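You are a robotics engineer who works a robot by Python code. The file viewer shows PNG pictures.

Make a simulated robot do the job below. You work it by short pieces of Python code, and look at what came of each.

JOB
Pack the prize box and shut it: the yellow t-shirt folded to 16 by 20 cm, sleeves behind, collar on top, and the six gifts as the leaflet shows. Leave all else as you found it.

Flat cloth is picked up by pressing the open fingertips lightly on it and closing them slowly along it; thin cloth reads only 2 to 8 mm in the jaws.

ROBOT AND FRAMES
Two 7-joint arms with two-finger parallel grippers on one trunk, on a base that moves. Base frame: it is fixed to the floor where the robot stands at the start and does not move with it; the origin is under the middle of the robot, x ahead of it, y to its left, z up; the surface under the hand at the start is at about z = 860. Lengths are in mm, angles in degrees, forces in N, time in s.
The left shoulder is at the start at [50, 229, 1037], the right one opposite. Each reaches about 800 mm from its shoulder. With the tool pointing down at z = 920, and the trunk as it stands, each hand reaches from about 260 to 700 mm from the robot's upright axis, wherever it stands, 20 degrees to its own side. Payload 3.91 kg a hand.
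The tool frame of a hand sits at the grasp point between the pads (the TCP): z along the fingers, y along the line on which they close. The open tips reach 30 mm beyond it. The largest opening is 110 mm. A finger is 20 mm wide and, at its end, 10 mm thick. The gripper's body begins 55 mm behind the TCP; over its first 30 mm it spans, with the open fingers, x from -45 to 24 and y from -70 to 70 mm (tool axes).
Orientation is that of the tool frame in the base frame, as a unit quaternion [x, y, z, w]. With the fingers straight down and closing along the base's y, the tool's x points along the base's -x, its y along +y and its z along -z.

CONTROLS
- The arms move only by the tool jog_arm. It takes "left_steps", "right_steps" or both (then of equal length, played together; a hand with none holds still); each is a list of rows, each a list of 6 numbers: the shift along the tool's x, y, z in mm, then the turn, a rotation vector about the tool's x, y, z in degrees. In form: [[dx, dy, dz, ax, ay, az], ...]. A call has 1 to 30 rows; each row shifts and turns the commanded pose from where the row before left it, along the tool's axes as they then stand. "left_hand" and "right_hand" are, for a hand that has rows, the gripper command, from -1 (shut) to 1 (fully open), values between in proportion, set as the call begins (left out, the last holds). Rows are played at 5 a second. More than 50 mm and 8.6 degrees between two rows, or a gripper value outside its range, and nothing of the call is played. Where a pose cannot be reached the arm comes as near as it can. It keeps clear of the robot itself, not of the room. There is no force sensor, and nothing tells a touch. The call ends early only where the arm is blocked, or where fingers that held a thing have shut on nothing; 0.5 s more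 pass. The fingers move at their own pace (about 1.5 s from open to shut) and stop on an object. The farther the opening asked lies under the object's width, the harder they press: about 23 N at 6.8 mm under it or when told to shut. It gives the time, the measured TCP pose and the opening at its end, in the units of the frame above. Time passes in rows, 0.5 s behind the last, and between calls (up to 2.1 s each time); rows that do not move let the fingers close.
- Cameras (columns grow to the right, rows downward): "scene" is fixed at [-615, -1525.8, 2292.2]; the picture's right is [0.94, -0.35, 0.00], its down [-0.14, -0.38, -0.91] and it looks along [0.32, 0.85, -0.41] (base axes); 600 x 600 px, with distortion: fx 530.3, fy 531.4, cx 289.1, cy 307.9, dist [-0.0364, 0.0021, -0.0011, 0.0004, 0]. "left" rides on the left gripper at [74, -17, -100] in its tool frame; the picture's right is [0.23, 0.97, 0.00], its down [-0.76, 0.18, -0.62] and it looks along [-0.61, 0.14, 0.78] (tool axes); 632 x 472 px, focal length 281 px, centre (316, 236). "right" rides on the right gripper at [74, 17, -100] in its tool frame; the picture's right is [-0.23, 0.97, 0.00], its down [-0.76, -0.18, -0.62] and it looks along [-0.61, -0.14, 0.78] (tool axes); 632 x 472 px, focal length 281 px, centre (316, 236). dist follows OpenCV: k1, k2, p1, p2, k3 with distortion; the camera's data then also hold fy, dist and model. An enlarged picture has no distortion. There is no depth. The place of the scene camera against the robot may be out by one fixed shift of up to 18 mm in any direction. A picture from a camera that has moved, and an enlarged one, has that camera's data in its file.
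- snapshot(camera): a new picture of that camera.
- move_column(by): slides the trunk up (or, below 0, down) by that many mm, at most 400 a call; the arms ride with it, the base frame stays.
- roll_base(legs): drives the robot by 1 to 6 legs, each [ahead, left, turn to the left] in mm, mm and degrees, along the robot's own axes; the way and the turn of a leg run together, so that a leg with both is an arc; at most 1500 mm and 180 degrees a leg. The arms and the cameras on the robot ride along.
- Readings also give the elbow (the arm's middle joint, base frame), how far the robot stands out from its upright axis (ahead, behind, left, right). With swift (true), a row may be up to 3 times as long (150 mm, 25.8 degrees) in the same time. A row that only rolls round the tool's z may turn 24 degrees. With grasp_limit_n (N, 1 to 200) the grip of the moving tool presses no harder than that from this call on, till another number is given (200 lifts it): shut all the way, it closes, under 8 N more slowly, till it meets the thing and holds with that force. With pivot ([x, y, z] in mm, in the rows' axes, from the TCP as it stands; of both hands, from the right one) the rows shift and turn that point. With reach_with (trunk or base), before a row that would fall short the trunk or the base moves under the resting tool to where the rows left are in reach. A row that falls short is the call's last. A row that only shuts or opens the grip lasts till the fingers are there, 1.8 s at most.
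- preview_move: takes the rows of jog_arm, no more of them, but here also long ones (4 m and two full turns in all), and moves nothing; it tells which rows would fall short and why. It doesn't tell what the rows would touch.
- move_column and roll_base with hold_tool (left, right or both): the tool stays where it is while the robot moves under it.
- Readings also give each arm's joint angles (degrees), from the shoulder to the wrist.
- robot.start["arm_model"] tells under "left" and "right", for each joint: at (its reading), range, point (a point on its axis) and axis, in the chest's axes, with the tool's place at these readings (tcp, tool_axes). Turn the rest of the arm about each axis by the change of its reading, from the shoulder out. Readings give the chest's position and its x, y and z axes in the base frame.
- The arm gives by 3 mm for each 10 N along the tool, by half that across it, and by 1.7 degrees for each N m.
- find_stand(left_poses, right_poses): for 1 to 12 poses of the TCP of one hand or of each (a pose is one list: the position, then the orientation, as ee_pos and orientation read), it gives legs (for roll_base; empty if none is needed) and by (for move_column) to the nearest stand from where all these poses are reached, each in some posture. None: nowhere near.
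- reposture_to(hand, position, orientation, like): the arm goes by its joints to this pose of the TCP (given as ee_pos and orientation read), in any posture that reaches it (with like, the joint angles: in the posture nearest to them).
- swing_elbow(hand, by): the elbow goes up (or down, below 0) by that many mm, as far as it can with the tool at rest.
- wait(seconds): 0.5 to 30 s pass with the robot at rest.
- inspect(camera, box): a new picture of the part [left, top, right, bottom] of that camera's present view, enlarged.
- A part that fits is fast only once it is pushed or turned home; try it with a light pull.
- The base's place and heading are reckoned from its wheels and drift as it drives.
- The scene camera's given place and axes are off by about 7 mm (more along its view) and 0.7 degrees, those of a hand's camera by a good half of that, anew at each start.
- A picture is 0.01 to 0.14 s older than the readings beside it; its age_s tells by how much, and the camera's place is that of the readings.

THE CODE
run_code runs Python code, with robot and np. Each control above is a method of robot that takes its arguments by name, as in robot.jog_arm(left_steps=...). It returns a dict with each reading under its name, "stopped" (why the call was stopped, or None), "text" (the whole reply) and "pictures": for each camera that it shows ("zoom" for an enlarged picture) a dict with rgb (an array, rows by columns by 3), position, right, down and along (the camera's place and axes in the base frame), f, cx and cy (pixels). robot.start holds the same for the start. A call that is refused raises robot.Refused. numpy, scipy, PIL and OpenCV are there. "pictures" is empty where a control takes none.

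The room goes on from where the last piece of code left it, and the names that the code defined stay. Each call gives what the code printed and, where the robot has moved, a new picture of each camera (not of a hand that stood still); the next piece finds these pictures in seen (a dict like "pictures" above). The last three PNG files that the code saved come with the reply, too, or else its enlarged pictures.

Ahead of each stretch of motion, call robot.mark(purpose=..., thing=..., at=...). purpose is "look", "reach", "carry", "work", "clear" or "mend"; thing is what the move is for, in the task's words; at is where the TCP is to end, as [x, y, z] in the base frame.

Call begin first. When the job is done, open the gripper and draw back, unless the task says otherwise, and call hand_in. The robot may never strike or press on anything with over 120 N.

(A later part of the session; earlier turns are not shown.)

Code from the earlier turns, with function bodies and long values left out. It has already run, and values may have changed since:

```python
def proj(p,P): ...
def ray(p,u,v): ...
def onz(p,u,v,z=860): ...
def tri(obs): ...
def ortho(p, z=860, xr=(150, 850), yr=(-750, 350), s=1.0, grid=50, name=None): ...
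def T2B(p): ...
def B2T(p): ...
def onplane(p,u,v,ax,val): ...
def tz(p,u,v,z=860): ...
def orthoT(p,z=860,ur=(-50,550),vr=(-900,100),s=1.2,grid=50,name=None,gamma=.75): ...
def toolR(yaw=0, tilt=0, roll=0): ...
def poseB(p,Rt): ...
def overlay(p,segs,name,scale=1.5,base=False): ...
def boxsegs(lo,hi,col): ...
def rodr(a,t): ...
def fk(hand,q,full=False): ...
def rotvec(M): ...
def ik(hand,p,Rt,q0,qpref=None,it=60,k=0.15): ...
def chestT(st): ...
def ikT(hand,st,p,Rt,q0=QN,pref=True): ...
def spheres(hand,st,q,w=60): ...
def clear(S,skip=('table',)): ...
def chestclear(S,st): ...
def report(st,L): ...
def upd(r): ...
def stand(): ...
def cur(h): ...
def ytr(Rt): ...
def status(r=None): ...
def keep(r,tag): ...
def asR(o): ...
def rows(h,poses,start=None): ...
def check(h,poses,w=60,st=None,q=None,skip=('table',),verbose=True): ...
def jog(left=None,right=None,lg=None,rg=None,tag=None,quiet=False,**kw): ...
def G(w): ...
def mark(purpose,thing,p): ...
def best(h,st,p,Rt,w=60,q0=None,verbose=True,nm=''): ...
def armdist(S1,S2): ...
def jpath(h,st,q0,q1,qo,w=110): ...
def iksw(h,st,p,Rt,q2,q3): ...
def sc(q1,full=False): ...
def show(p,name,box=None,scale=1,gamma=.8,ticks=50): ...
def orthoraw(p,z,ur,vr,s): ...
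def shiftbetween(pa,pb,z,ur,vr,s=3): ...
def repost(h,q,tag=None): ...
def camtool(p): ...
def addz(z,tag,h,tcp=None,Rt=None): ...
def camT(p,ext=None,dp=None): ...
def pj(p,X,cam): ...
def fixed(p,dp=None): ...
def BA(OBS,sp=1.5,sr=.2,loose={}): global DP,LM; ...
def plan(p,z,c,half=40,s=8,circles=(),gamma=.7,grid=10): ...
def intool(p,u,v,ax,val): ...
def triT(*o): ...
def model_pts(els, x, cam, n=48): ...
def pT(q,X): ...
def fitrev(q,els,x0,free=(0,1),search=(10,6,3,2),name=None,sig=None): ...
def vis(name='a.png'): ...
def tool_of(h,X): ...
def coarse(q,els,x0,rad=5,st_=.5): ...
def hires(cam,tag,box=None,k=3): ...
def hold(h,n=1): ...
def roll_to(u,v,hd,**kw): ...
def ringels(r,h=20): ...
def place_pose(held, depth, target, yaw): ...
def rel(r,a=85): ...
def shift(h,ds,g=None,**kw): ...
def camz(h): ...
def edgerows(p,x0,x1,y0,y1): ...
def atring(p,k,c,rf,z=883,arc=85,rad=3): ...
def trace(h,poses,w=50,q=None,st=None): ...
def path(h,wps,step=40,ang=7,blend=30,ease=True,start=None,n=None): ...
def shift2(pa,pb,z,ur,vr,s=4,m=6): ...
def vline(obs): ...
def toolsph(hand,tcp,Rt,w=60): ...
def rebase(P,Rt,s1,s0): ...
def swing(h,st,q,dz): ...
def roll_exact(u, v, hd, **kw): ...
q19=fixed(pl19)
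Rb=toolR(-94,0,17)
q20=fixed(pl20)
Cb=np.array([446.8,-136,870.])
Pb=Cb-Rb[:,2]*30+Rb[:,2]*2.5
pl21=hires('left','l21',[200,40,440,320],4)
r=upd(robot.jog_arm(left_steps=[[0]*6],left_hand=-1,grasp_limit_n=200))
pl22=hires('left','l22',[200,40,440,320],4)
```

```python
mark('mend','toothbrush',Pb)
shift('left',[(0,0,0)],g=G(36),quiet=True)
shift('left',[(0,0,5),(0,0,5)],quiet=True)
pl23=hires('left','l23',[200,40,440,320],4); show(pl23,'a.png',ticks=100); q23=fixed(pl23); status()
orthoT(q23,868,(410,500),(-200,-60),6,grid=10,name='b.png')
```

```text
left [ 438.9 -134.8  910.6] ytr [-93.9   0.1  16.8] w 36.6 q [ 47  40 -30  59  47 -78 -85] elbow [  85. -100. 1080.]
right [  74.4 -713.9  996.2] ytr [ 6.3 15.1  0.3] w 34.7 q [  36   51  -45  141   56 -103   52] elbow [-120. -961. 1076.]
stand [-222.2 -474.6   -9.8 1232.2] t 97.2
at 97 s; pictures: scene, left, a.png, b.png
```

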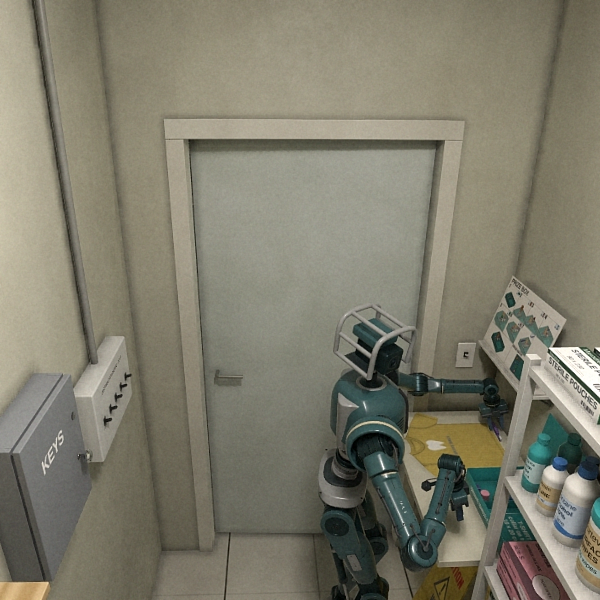

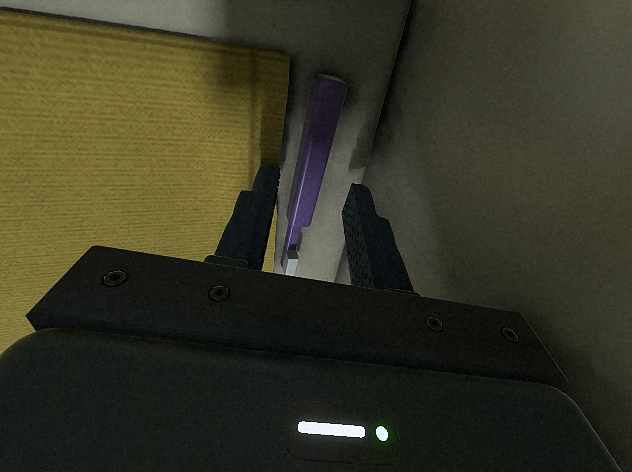

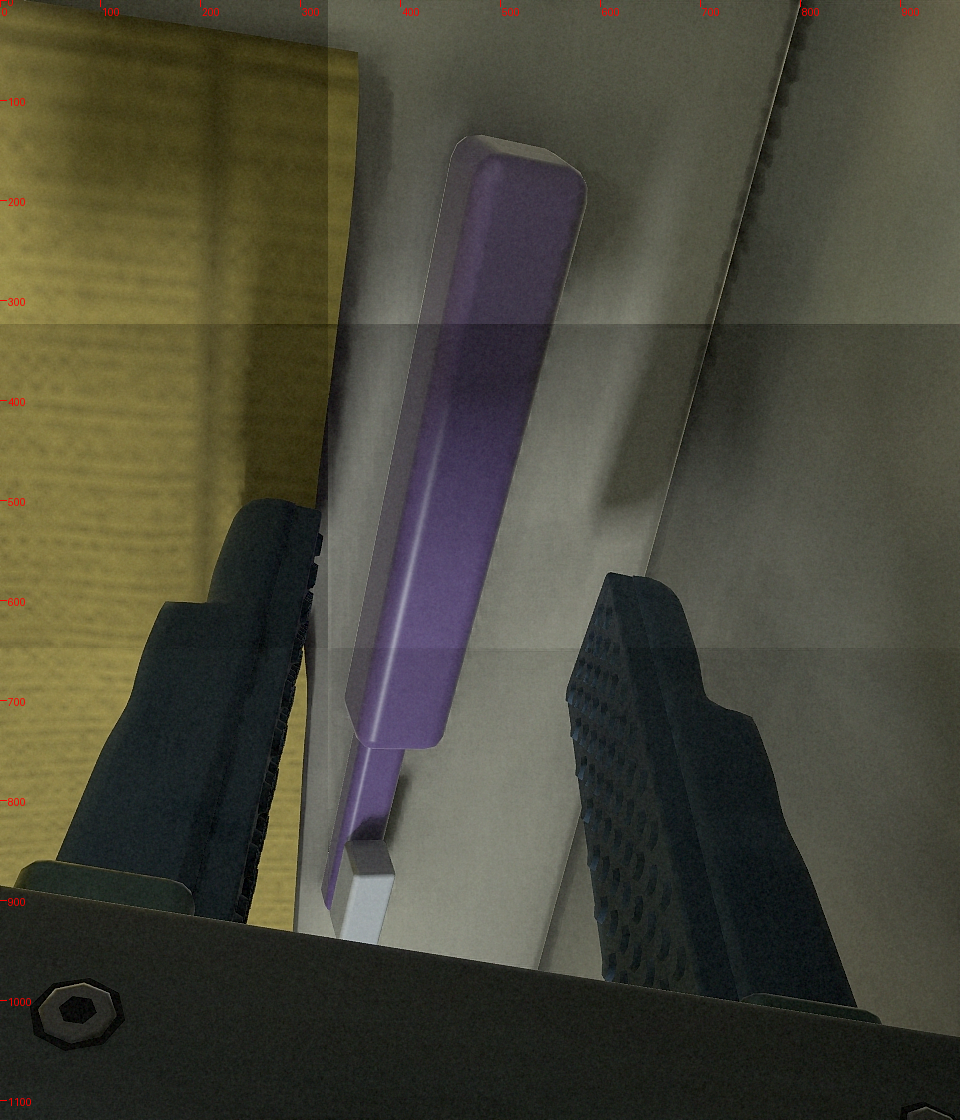

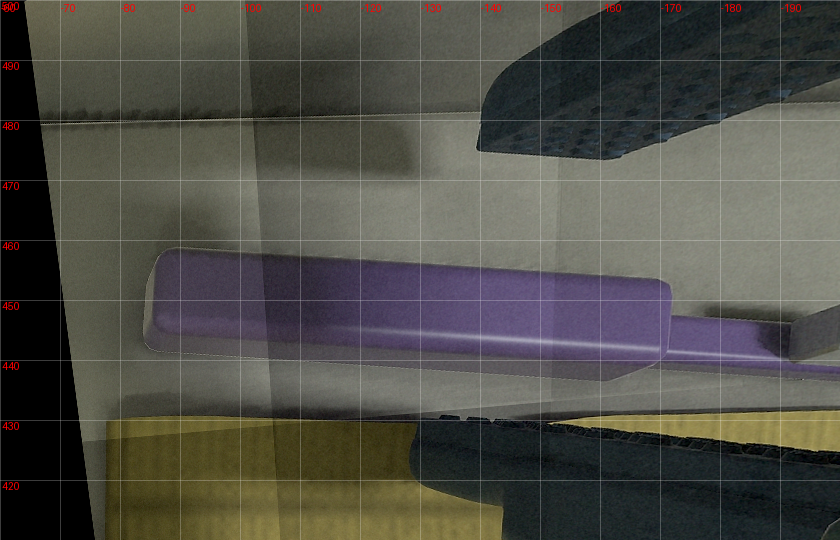

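```python
print(status())
p=robot.snapshot(camera='left')['pictures']['left']
from PIL import Image
Image.fromarray(p['rgb']).resize((1264,944)).save('a.png')
p2=robot.snapshot(camera='scene')['pictures']['scene']
Image.fromarray(p2['rgb']).resize((1200,1200)).save('b.png')
```

```text
left [ 438.9 -134.8  910.6] ytr [-93.9   0.1  16.8] w 36.6 q [ 47  40 -30  59  47 -78 -85] elbow [  85. -100. 1080.]
right [  74.4 -713.9  996.2] ytr [ 6.3 15.1  0.3] w 34.7 q [  36   51  -45  141   56 -103   52] elbow [-120. -961. 1076.]
stand [-222.2 -474.6   -9.8 1232.2] t 97.2
None
at 97 s; pictures: a.png, b.png
```

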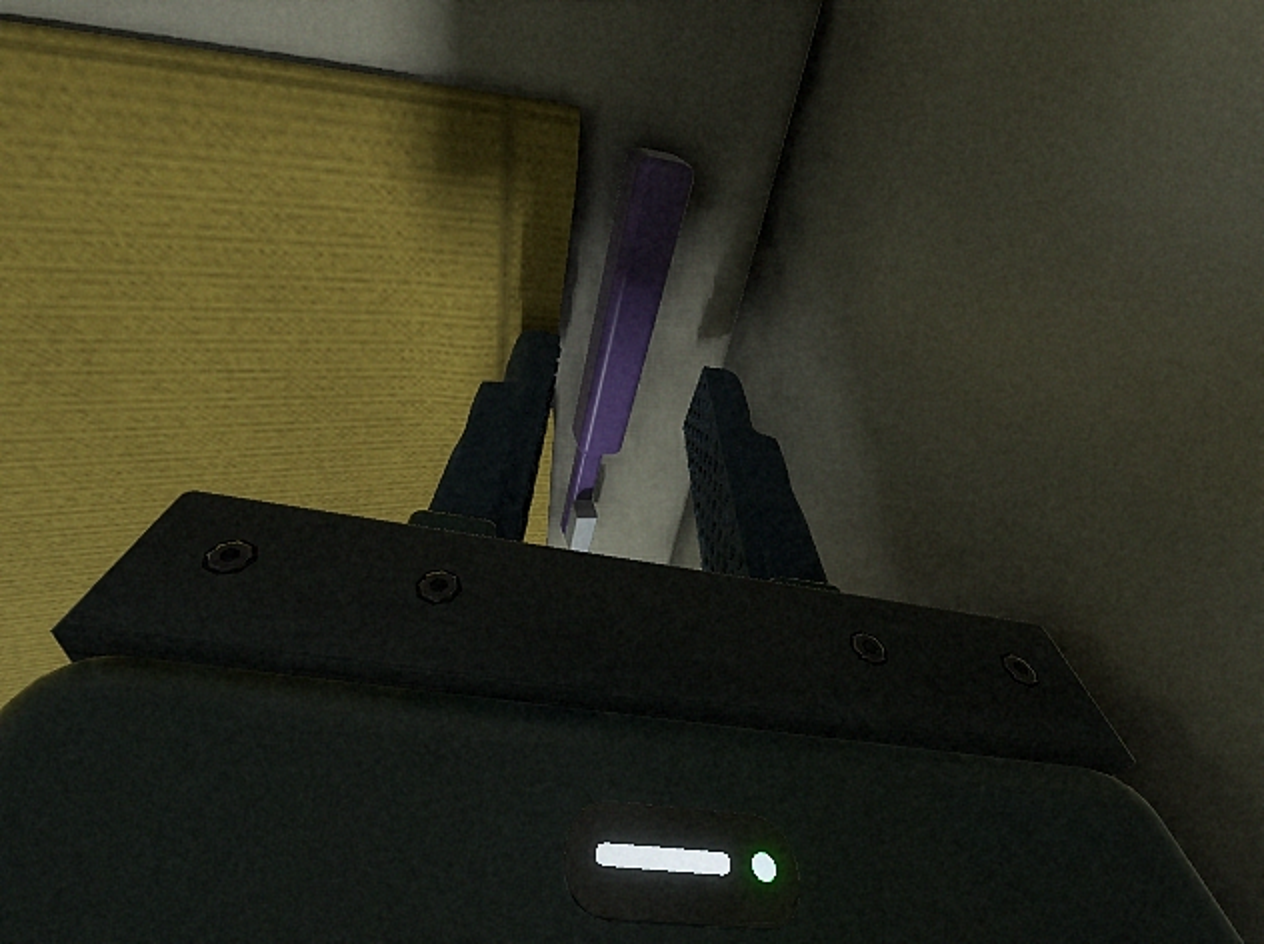

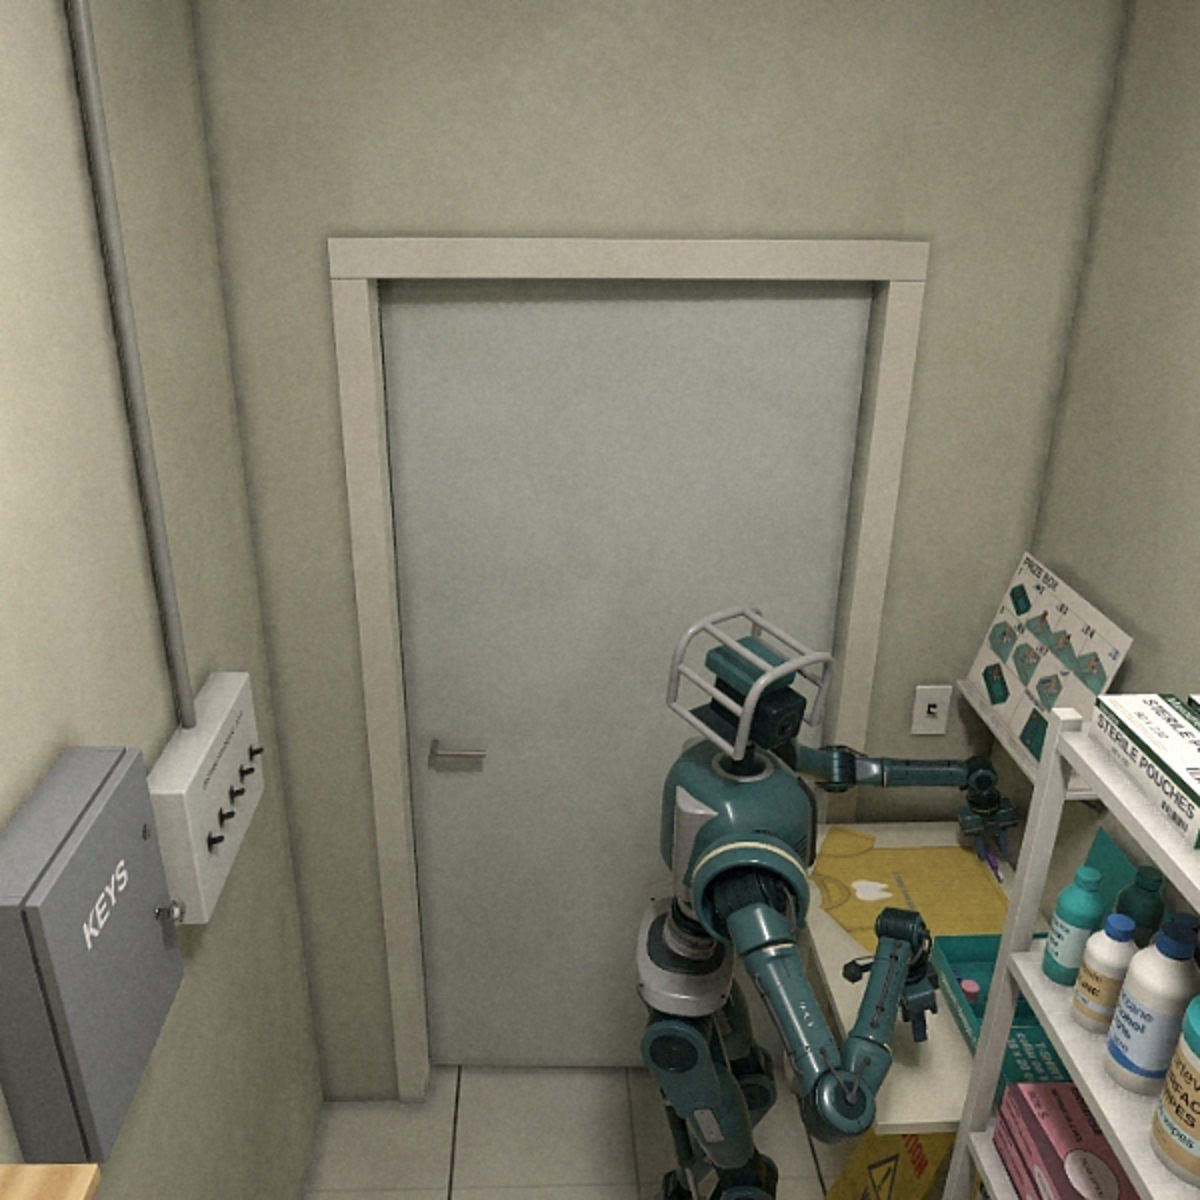

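```python
Rb=toolR(-94,0,17); Rb2=toolR(-94,0,14)
mark('mend','toothbrush',(440,-134,906))
p0=cur('left')[0]
ps=[(np.array([439,-135,903.]),Rb),(np.array([439,-135,902.5]),Rb),(np.array([433,-135,902.5]),Rb),(np.array([426,-135,902.5]),Rb),(np.array([426,-135,902.5]),Rb),(np.array([428,-135,911.]),Rb),(np.array([439,-134,909.]),Rb2)]
```

```text
at 97 s; pictures: none, as the robot has not moved
```

```python
r=jog(left=ps)
q24=fixed(hires('left','q24'))
show(q24,'a.png',ticks=100)
```

```text
left [ 439.5 -133.8  909.2] ytr [-94.   -0.2  14.4] w 36.6 q [ 49  39 -30  55  47 -80 -86] elbow [  93. -107. 1084.]
right [  74.3 -713.9  996.3] ytr [ 6.3 15.1  0.3] w 34.7 q [  36   51  -45  141   56 -103   52] elbow [-120. -961. 1076.]
stand [-222.3 -474.5   -9.8 1232.3] t 99.1
at 99 s; pictures: scene, a.png
```

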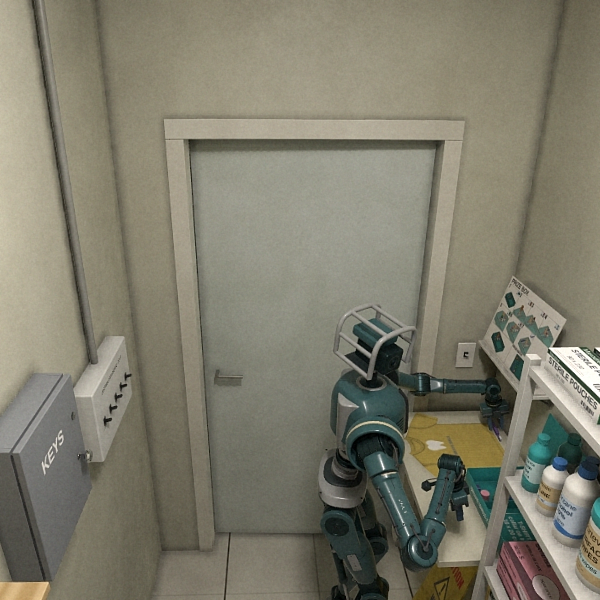

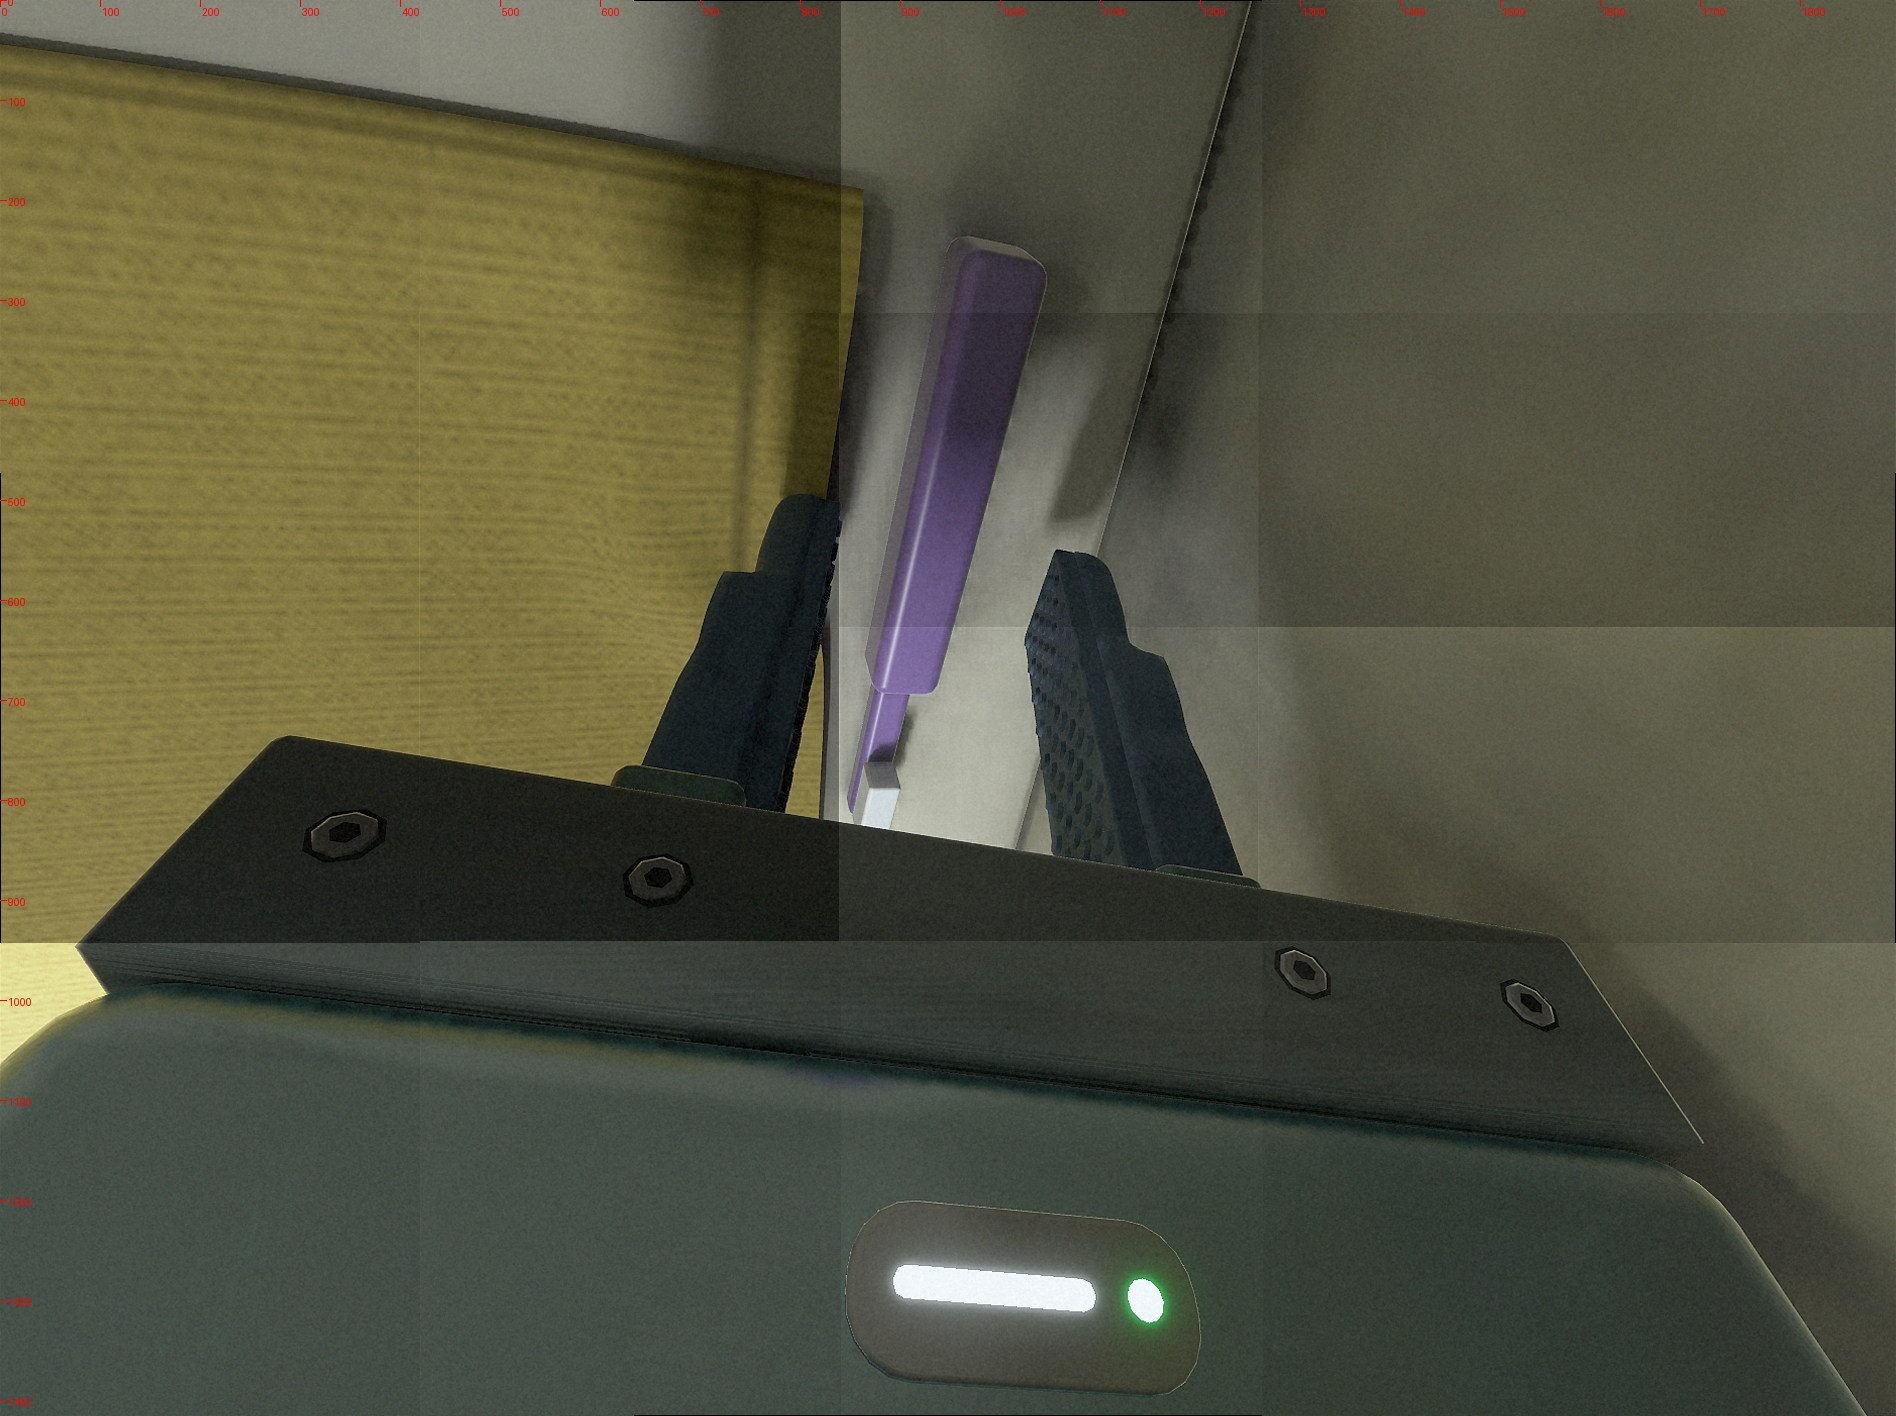

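```python
z=robot.inspect(camera='left',box=[255,130,345,290])['pictures']['zoom']
z=fixed(z)
print(z['rgb'].shape)
show(z,'a.png',scale=2,gamma=0.55,ticks=50)
for (x,y) in [(864,190),(858,300),(845,390),(828,495),(825,660),(830,700),(822,800)]:
    print((x,y),tz(q24,x,y,868).round(1),tz(q24,x,y,864).round(1))
for (x,y) in [(947,250),(905,450),(866,650)]:
    print('handle',(x,y),tz(q24,x,y,866).round(1))
for (x,y) in [(1046,270),(990,480),(938,685)]:
    print('handle far top',(x,y),tz(q24,x,y,876).round(1))
```

```text
Traceback (most recent call last):
  File "code93", line 2, in <module>
    z=fixed(z)
  File "code30", line 31, in fixed
    c,M=camT(p,None,dp); q=dict(p); q['position']=T2B(c); M=RT@M; q['right'],q['down'],q['along']=M[:,0],M[:,1],M[:,2]; return q
        ~~~~^^^^^^^^^^^
  File "code30", line 24, in camT
    h=p['hand']; e=EXT[h] if ext is None else ext; c,M=NOM[h]; c=c+e[:3]; M=R.from_rotvec(np.radians(e[3:])).as_matrix()@M
      ~^^^^^^^^
KeyError: 'hand'
at 99 s; pictures: 441_zoom.png
```

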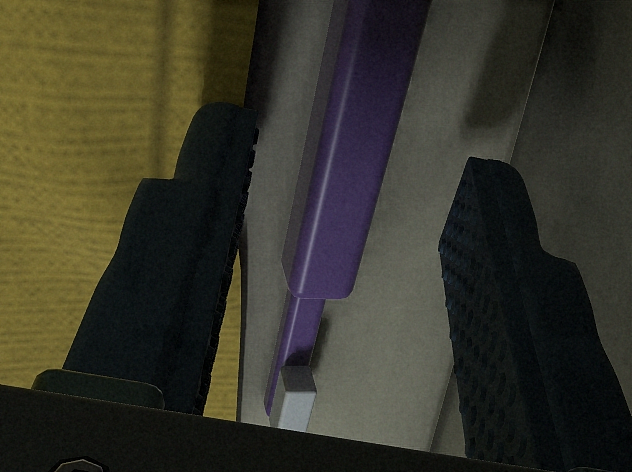

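```python
for (x,y) in [(864,190),(858,300),(845,390),(828,495),(822,650),(825,700),(822,800)]:
    print((x,y),tz(q24,x,y,868).round(1),tz(q24,x,y,864).round(1))
for (x,y) in [(947,250),(905,450),(866,650)]:
    print('handle',(x,y),tz(q24,x,y,866).round(1))
for (x,y) in [(1046,270),(990,480),(938,685)]:
    print('handle far top',(x,y),tz(q24,x,y,876).round(1))
for (x,y) in [(1250,5),(1100,550),(1015,845)]:
    print('table edge',(x,y),tz(q24,x,y,864).round(1))
show(q24,'a.png',box=(700,150,1150,850),scale=2,gamma=0.55,ticks=50)
```

```text
(864, 190) [428.4 -79.6 868. ] [429.2 -80.2 864. ]
(858, 300) [428.9 -94.  868. ] [429.7 -95.1 864. ]
(845, 390) [ 428.1 -107.7  868. ] [ 428.8 -109.1  864. ]
(828, 495) [ 426.6 -126.1  868. ] [ 427.3 -128.1  864. ]
(822, 650) [ 427.7 -159.6  868. ] [ 428.5 -162.5  864. ]
(825, 700) [ 429.2 -172.6  868. ] [ 430. -176.  864.]
(822, 800) [ 430.5 -202.9  868. ] [ 431.4 -207.2  864. ]
handle (947, 250) [442.1 -86.2 866. ]
handle (905, 450) [ 439.8 -118.1  866. ]
handle (866, 650) [ 437.1 -161.2  866. ]
handle far top (1046, 270) [454.6 -85.2 876. ]
handle far top (990, 480) [ 452.6 -118.3  876. ]
handle far top (938, 685) [ 450.4 -162.9  876. ]
table edge (1250, 5) [481.3 -51.3 864. ]
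table edge (1100, 550) [ 484.1 -138.2  864. ]
table edge (1015, 845) [ 485.9 -230.4  864. ]
at 99 s; pictures: a.png
```

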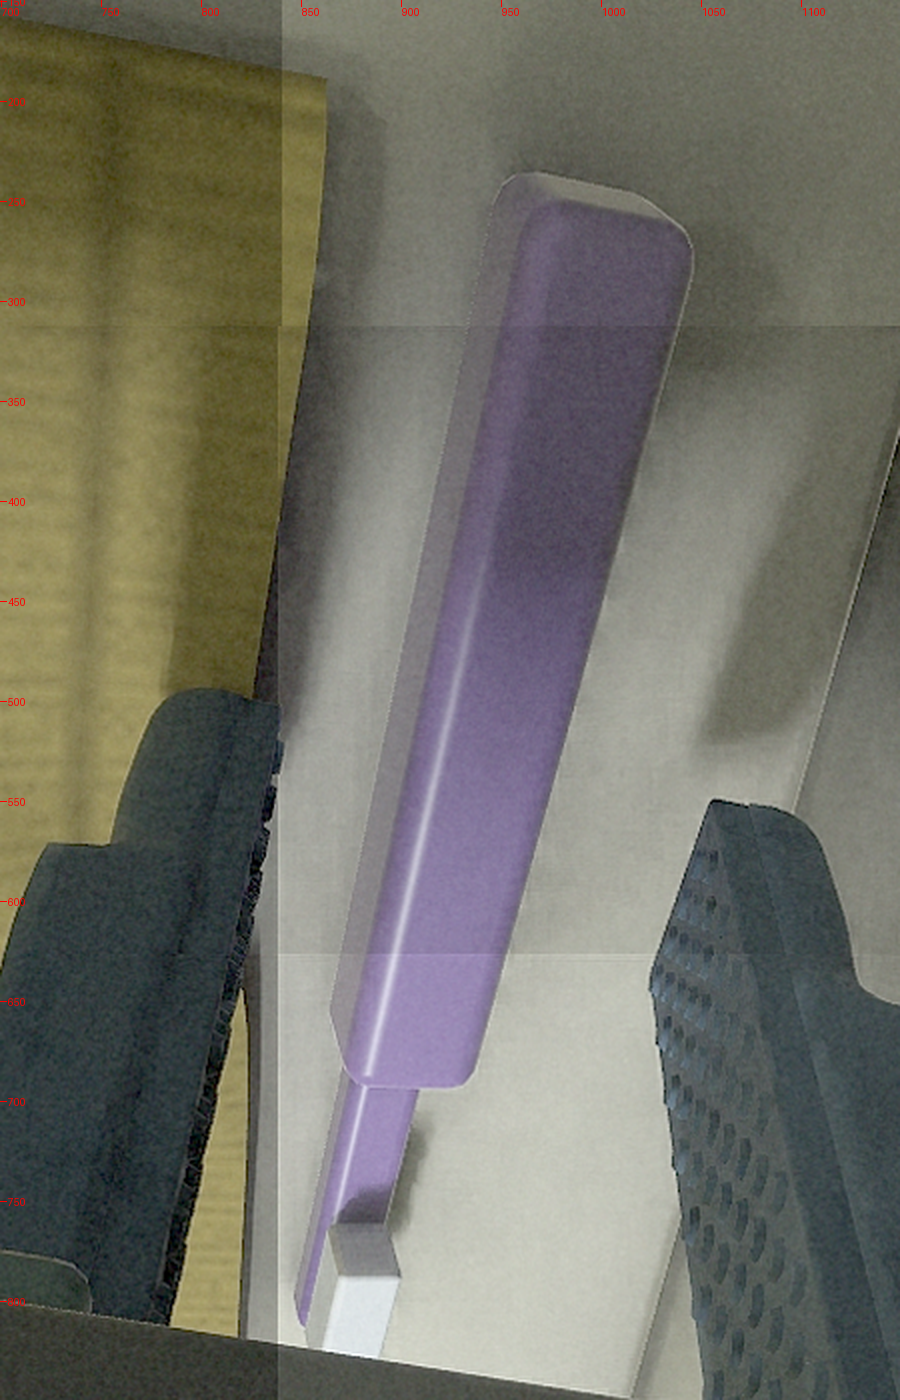

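```python
mark('reach','toothbrush',(440.6,-134,897))
ps=[(np.array([440.2,-134,908.]),Rb2),(np.array([440.5,-134,907.]),Rb2),(np.array([440.6,-134,905.]),Rb2),(np.array([440.6,-134,901.]),Rb2),(np.array([440.6,-134,897.]),Rb2)]
r=jog(left=ps,lg=G(22))
q25=fixed(hires('left','q25'))
show(q25,'a.png',box=(650,150,1200,850),scale=2,gamma=0.55,ticks=50)
```

```text
left [ 440.7 -134.9  901.4] ytr [-93.9  -0.1  14. ] w 22.3 q [ 50  38 -31  53  46 -79 -87] elbow [  96. -111. 1083.]
right [  73.7 -714.3  996.4] ytr [ 6.3 15.1  0.3] w 34.7 q [  36   51  -45  141   56 -103   52] elbow [-120. -961. 1076.]
stand [-223.2 -475.3   -9.8 1232.5] t 100.3
at 100 s; pictures: scene, left, a.png
```

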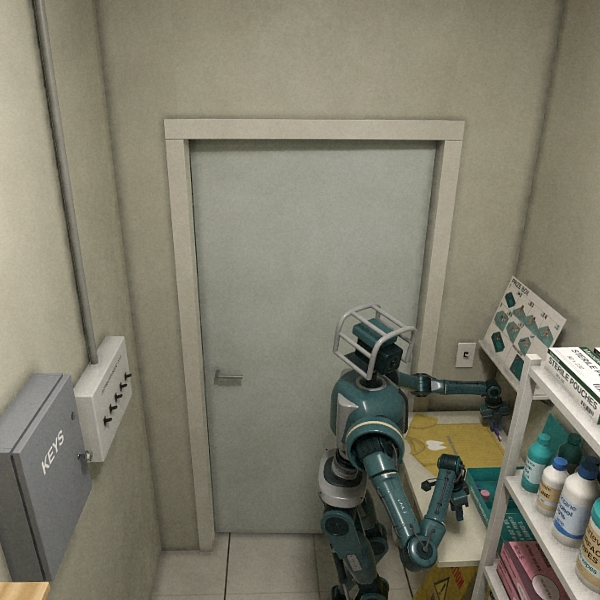

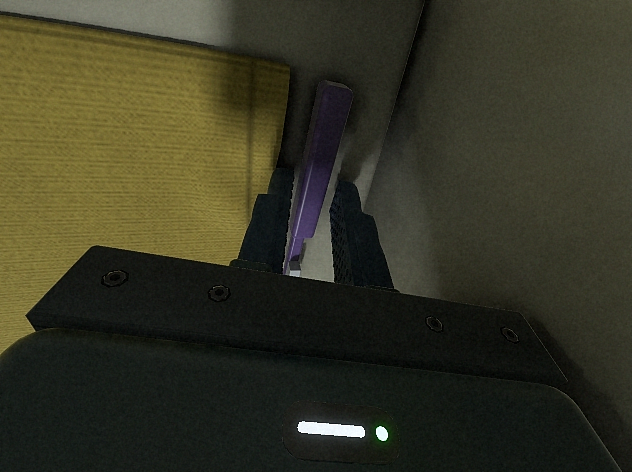

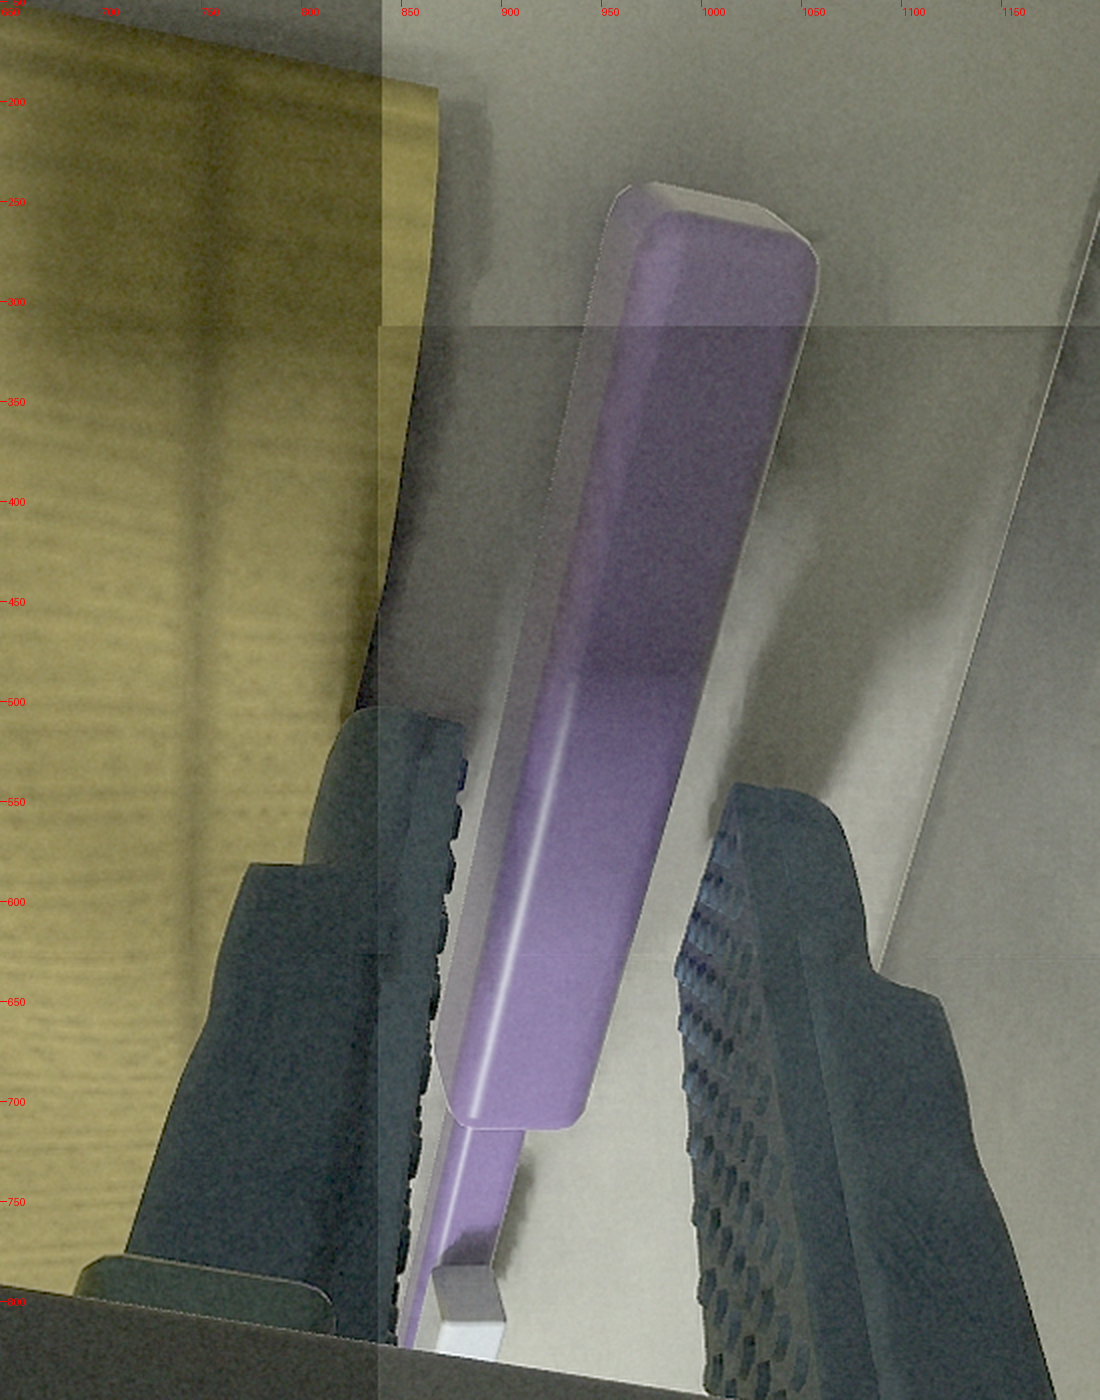

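```python
r=shift('left',[(0,0,1.5),(0,0,0),(0,0,0),(0,0,0)],g=-1)
q26=fixed(hires('left','q26'))
show(q26,'a.png',box=(650,150,1200,850),scale=2,gamma=0.55,ticks=50)
```

```text
left [ 440.7 -134.8  900.2] ytr [-93.9  -0.1  14. ] w 14.5 q [ 49  38 -31  53  46 -79 -87] elbow [  95. -110. 1083.]
right [  74.1 -714.   996.2] ytr [ 6.3 15.1  0.3] w 34.7 q [  36   51  -45  141   56 -103   52] elbow [-120. -961. 1076.]
stand [-222.8 -474.9   -9.8 1232.4] t 101.1
at 101 s; pictures: scene, left, a.png
```

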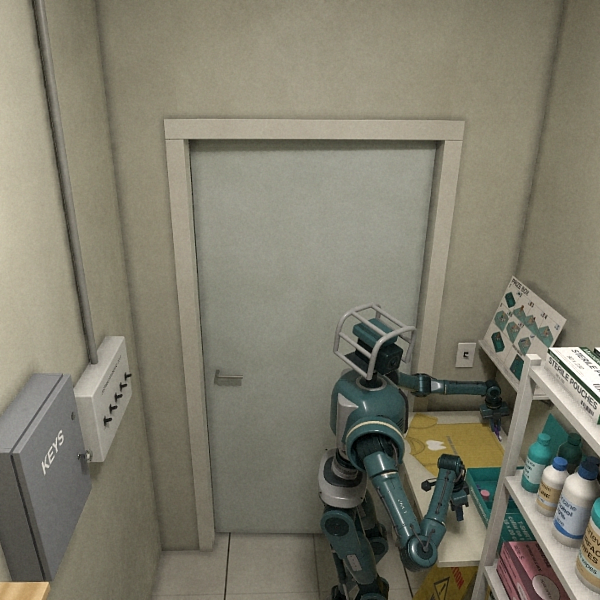

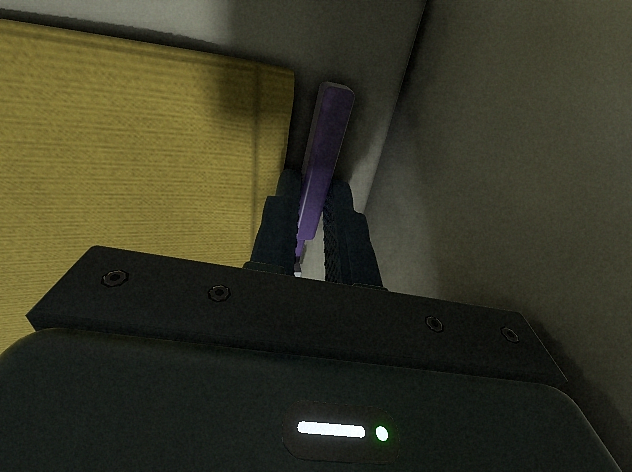

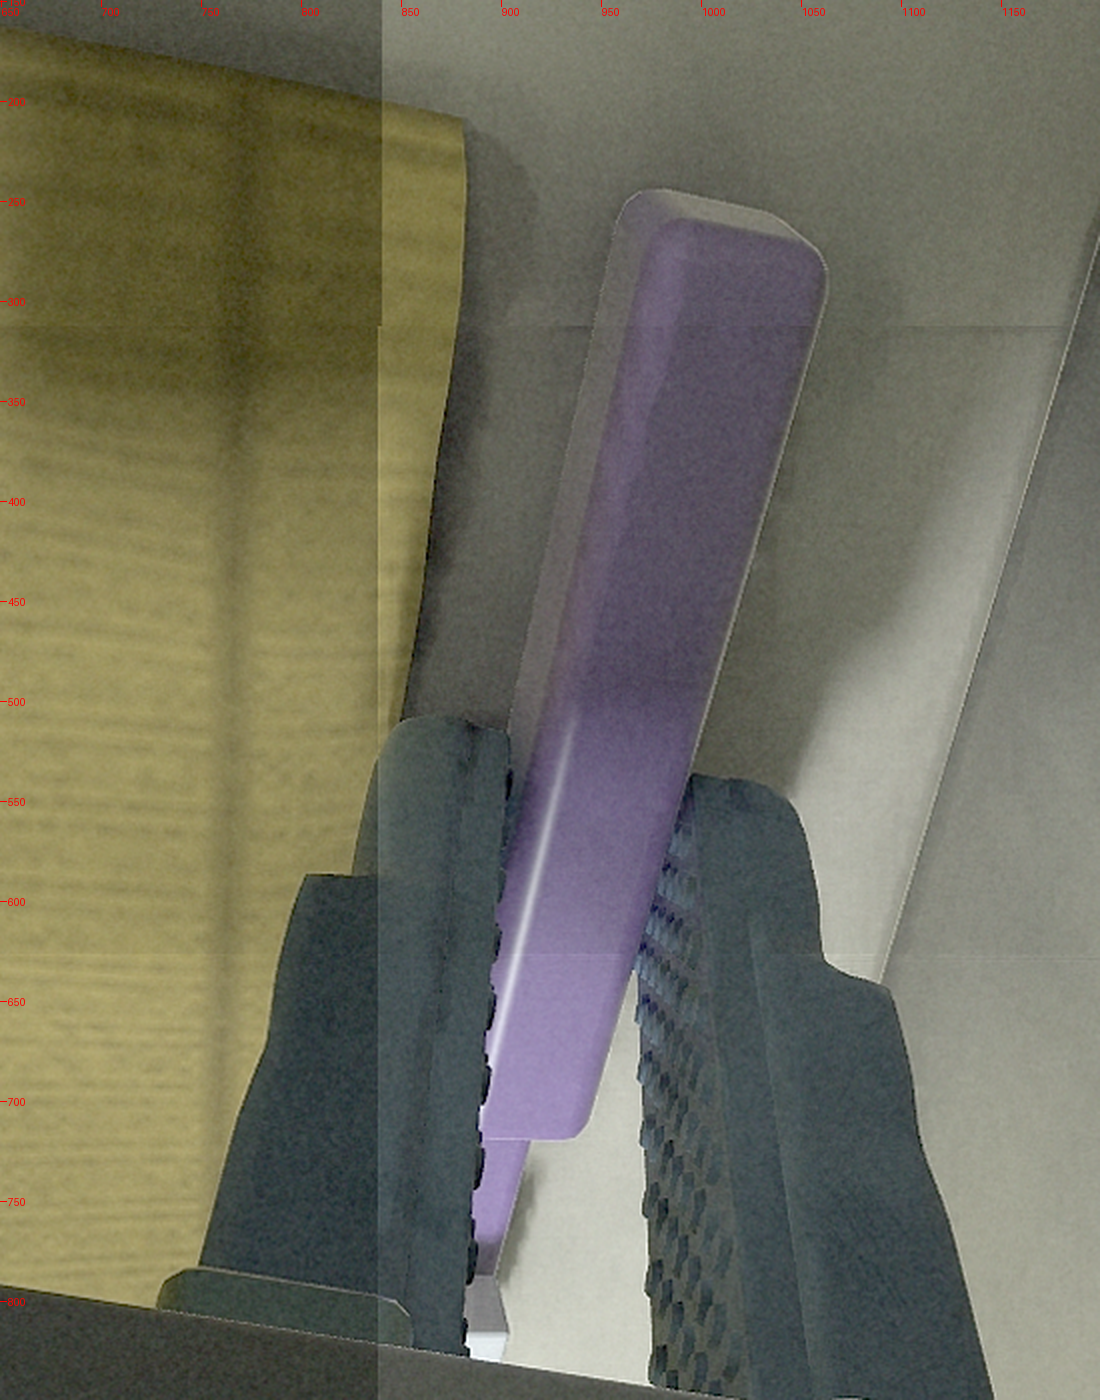

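```python
Rp=toolR(1,0,14)
wps=[((436,-135,925),Rb2),((400,-170,985),toolR(-80,0,14)),((300,-400,1000),toolR(-20,0,14)),((273,-497,985),Rp)]
ps=path('left',wps,step=45,ang=8,blend=30)
print(len(ps))
out=trace('left',ps+[(np.array([273,-498,905.]),Rp)])
print(out)
```

```text
15
[ 435. -137.  921.] [-93.  -0.  14.] [ 49.  40. -30.  58.  47. -82. -84.] [  91. -103. 1086.] (12, 'back', 19) 0
[ 422. -149.  949.] [-88.  -0.  14.] [ 48.  42. -29.  67.  46. -88. -75.] [  84.  -93. 1086.] (25, 'back', 19) 0
[ 403. -170.  977.] [-81.   0.  14.] [ 47.  43. -28.  77.  45. -95. -61.] [  80.  -89. 1084.] (26, 'ledge', 9) 0
[ 388. -197.  987.] [-73.  -0.  14.] [  46.   41.  -28.   83.   42. -100.  -49.] [  82.  -97. 1078.] (17, 'ledge', 9) 0
[ 375. -227.  989.] [-65.  -0.  14.] [  46.   38.  -29.   86.   39. -105.  -37.] [  86. -112. 1069.] (16, 'ledge', 10) 0
[ 362. -257.  991.] [-57.  -0.  14.] [  46.   34.  -30.   89.   36. -109.  -26.] [  91. -130. 1061.] (17, 'ledge', 10) 0
[ 349. -287.  993.] [-50.   0.  14.] [  46.   30.  -31.   91.   33. -114.  -16.] [  96. -151. 1053.] (19, 'ledge', 10) 0
[ 336. -317.  995.] [-42.   0.  14.] [  50.   30.  -39.   92.   38. -115.   -0.] [ 107. -155. 1066.] (21, 'ledge', 10) 1
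[ 323. -346.  997.] [-34.  -0.  14.] [  55.   29.  -48.   92.   44. -115.   16.] [ 121. -161. 1085.] (24, 'ledge', 10) 0
[ 310. -376.  998.] [-26.  -0.  14.] [  60.   28.  -56.   91.   50. -115.   30.] [ 134. -173. 1102.] (28, 'ledge', 10) 0
[ 298. -408.  998.] [-18.  -0.  14.] [  64.   24.  -62.   89.   54. -115.   43.] [ 145. -194. 1113.] (33, 'ledge', 10) 0
[ 288. -443.  993.] [-11.  -0.  14.] [  66.   19.  -65.   85.   56. -115.   54.] [ 151. -223. 1116.] (39, 'ledge', 10) 0
[ 280. -470.  989.] [-5.  0. 14.] [  66.   14.  -66.   81.   57. -115.   62.] [ 154. -247. 1117.] (46, 'ledge', 10) 0
[ 275. -488.  986.] [-1. -0. 14.] [  66.   11.  -67.   79.   57. -115.   67.] [ 154. -264. 1117.] (55, 'ledge', 10) 0
[ 273. -497.  985.] [ 1. -0. 14.] [  67.   10.  -67.   77.   57. -115.   69.] [ 153. -272. 1117.] (60, 'ledge', 10) 0
[ 273. -498.  905.] [ 1. -0. 14.] [  61.    9.  -71.   71.   53. -106.   67.] [ 139. -275. 1086.] (122, 'ledge', 9) 0
[  60.58    8.92  -71.     71.43   52.64 -105.54   66.72]
at 101 s; pictures: none, as the robot has not moved
```

```python
wps=[((436,-135,922),Rb2),((395,-175,950),toolR(-78,4,14)),((300,-370,982),toolR(-22,12,12)),((270,-494,985),toolR(1,10,12))]
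ps=path('left',wps,step=45,ang=8,blend=30)
print(len(ps))
out=trace('left',ps+[(np.array([273,-498,950.]),Rp),(np.array([273,-498,905.]),Rp)])
```

```text
15
[ 435. -138.  918.] [-93.   0.  14.] [ 49.  40. -30.  58.  47. -82. -84.] [  90. -103. 1084.] (12, 'back', 19) 0
[ 420. -150.  933.] [-88.   2.  14.] [ 46.  42. -28.  66.  47. -86. -75.] [  80.  -94. 1079.] (27, 'back', 19) 0
[ 401. -171.  946.] [-80.   3.  14.] [ 43.  42. -27.  76.  47. -90. -62.] [  69.  -87. 1071.] (47, 'back', 19) 0
[ 385. -195.  953.] [-72.   5.  14.] [ 40.  42. -26.  83.  45. -93. -50.] [  64.  -90. 1063.] (52, 'ledge', 10) 0
[ 372. -223.  958.] [-64.   6.  14.] [ 39.  40. -25.  88.  42. -96. -38.] [  63.  -98. 1053.] (50, 'ledge', 10) 0
[ 359. -250.  962.] [-56.   7.  14.] [  38.   37.  -26.   93.   38. -100.  -26.] [  63. -110. 1044.] (51, 'ledge', 10) 0
[ 345. -277.  967.] [-49.   8.  14.] [  38.   34.  -26.   96.   35. -104.  -16.] [  65. -126. 1034.] (53, 'ledge', 10) 0
[ 332. -304.  971.] [-41.  10.  14.] [  37.   30.  -27.   99.   31. -108.   -5.] [  68. -145. 1026.] (57, 'ledge', 10) 0
[ 319. -331.  976.] [-33.  11.  13.] [  38.   25.  -28.  101.   27. -112.    4.] [  71. -167. 1018.] (62, 'ledge', 10) 0
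[ 306. -359.  980.] [-25.  12.  12.] [  39.   22.  -32.  102.   25. -115.   16.] [  77. -184. 1017.] (68, 'ledge', 10) 1
[ 294. -393.  983.] [-18.  12.  12.] [  46.   23.  -43.  101.   32. -115.   34.] [  99. -188. 1040.] (73, 'ledge', 10) 1
[ 285. -434.  984.] [-10.  11.  12.] [  53.   20.  -54.   97.   39. -115.   50.] [ 122. -208. 1065.] (75, 'ledge', 10) 0
[ 277. -464.  984.] [-5. 10. 12.] [  58.   17.  -59.   93.   43. -115.   60.] [ 135. -231. 1080.] (77, 'ledge', 10) 0
[ 272. -484.  985.] [-1. 10. 12.] [  60.   14.  -62.   89.   45. -115.   66.] [ 140. -249. 1088.] (81, 'ledge', 10) 0
[ 270. -494.  985.] [ 1. 10. 12.] [  61.   12.  -63.   88.   46. -115.   69.] [ 143. -258. 1092.] (84, 'ledge', 10) 0
[ 273. -498.  950.] [ 1. -0. 14.] [  60.    8.  -63.   75.   49. -114.   65.] [ 139. -279. 1087.] (85, 'ledge', 10) 0
[ 273. -498.  905.] [ 1. -0. 14.] [  57.    8.  -65.   71.   47. -108.   64.] [ 130. -280. 1072.] (122, 'ledge', 9) 0
at 101 s; pictures: none, as the robot has not moved
```

```python
mark('carry','toothbrush',(273,-498,905))
r=jog(left=[(np.array([440.,-135,906]),Rb2)]+ps[:2])
q27=fixed(hires('left','q27'))
show(q27,'a.png',box=(650,150,1200,850),scale=2,gamma=0.55,ticks=50)
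```

```text
left [ 419.5 -150.1  931. ] ytr [-88.    1.4  14.2] w 13.6 q [ 46  42 -28  67  47 -86 -75] elbow [  79.  -93. 1078.]
right [  74.5 -714.   996.2] ytr [ 6.3 15.1  0.3] w 34.7 q [  36   51  -45  141   56 -103   52] elbow [-120. -961. 1076.]
stand [-222.3 -474.7   -9.8 1232.4] t 102.2
at 102 s; pictures: scene, left, a.png
```

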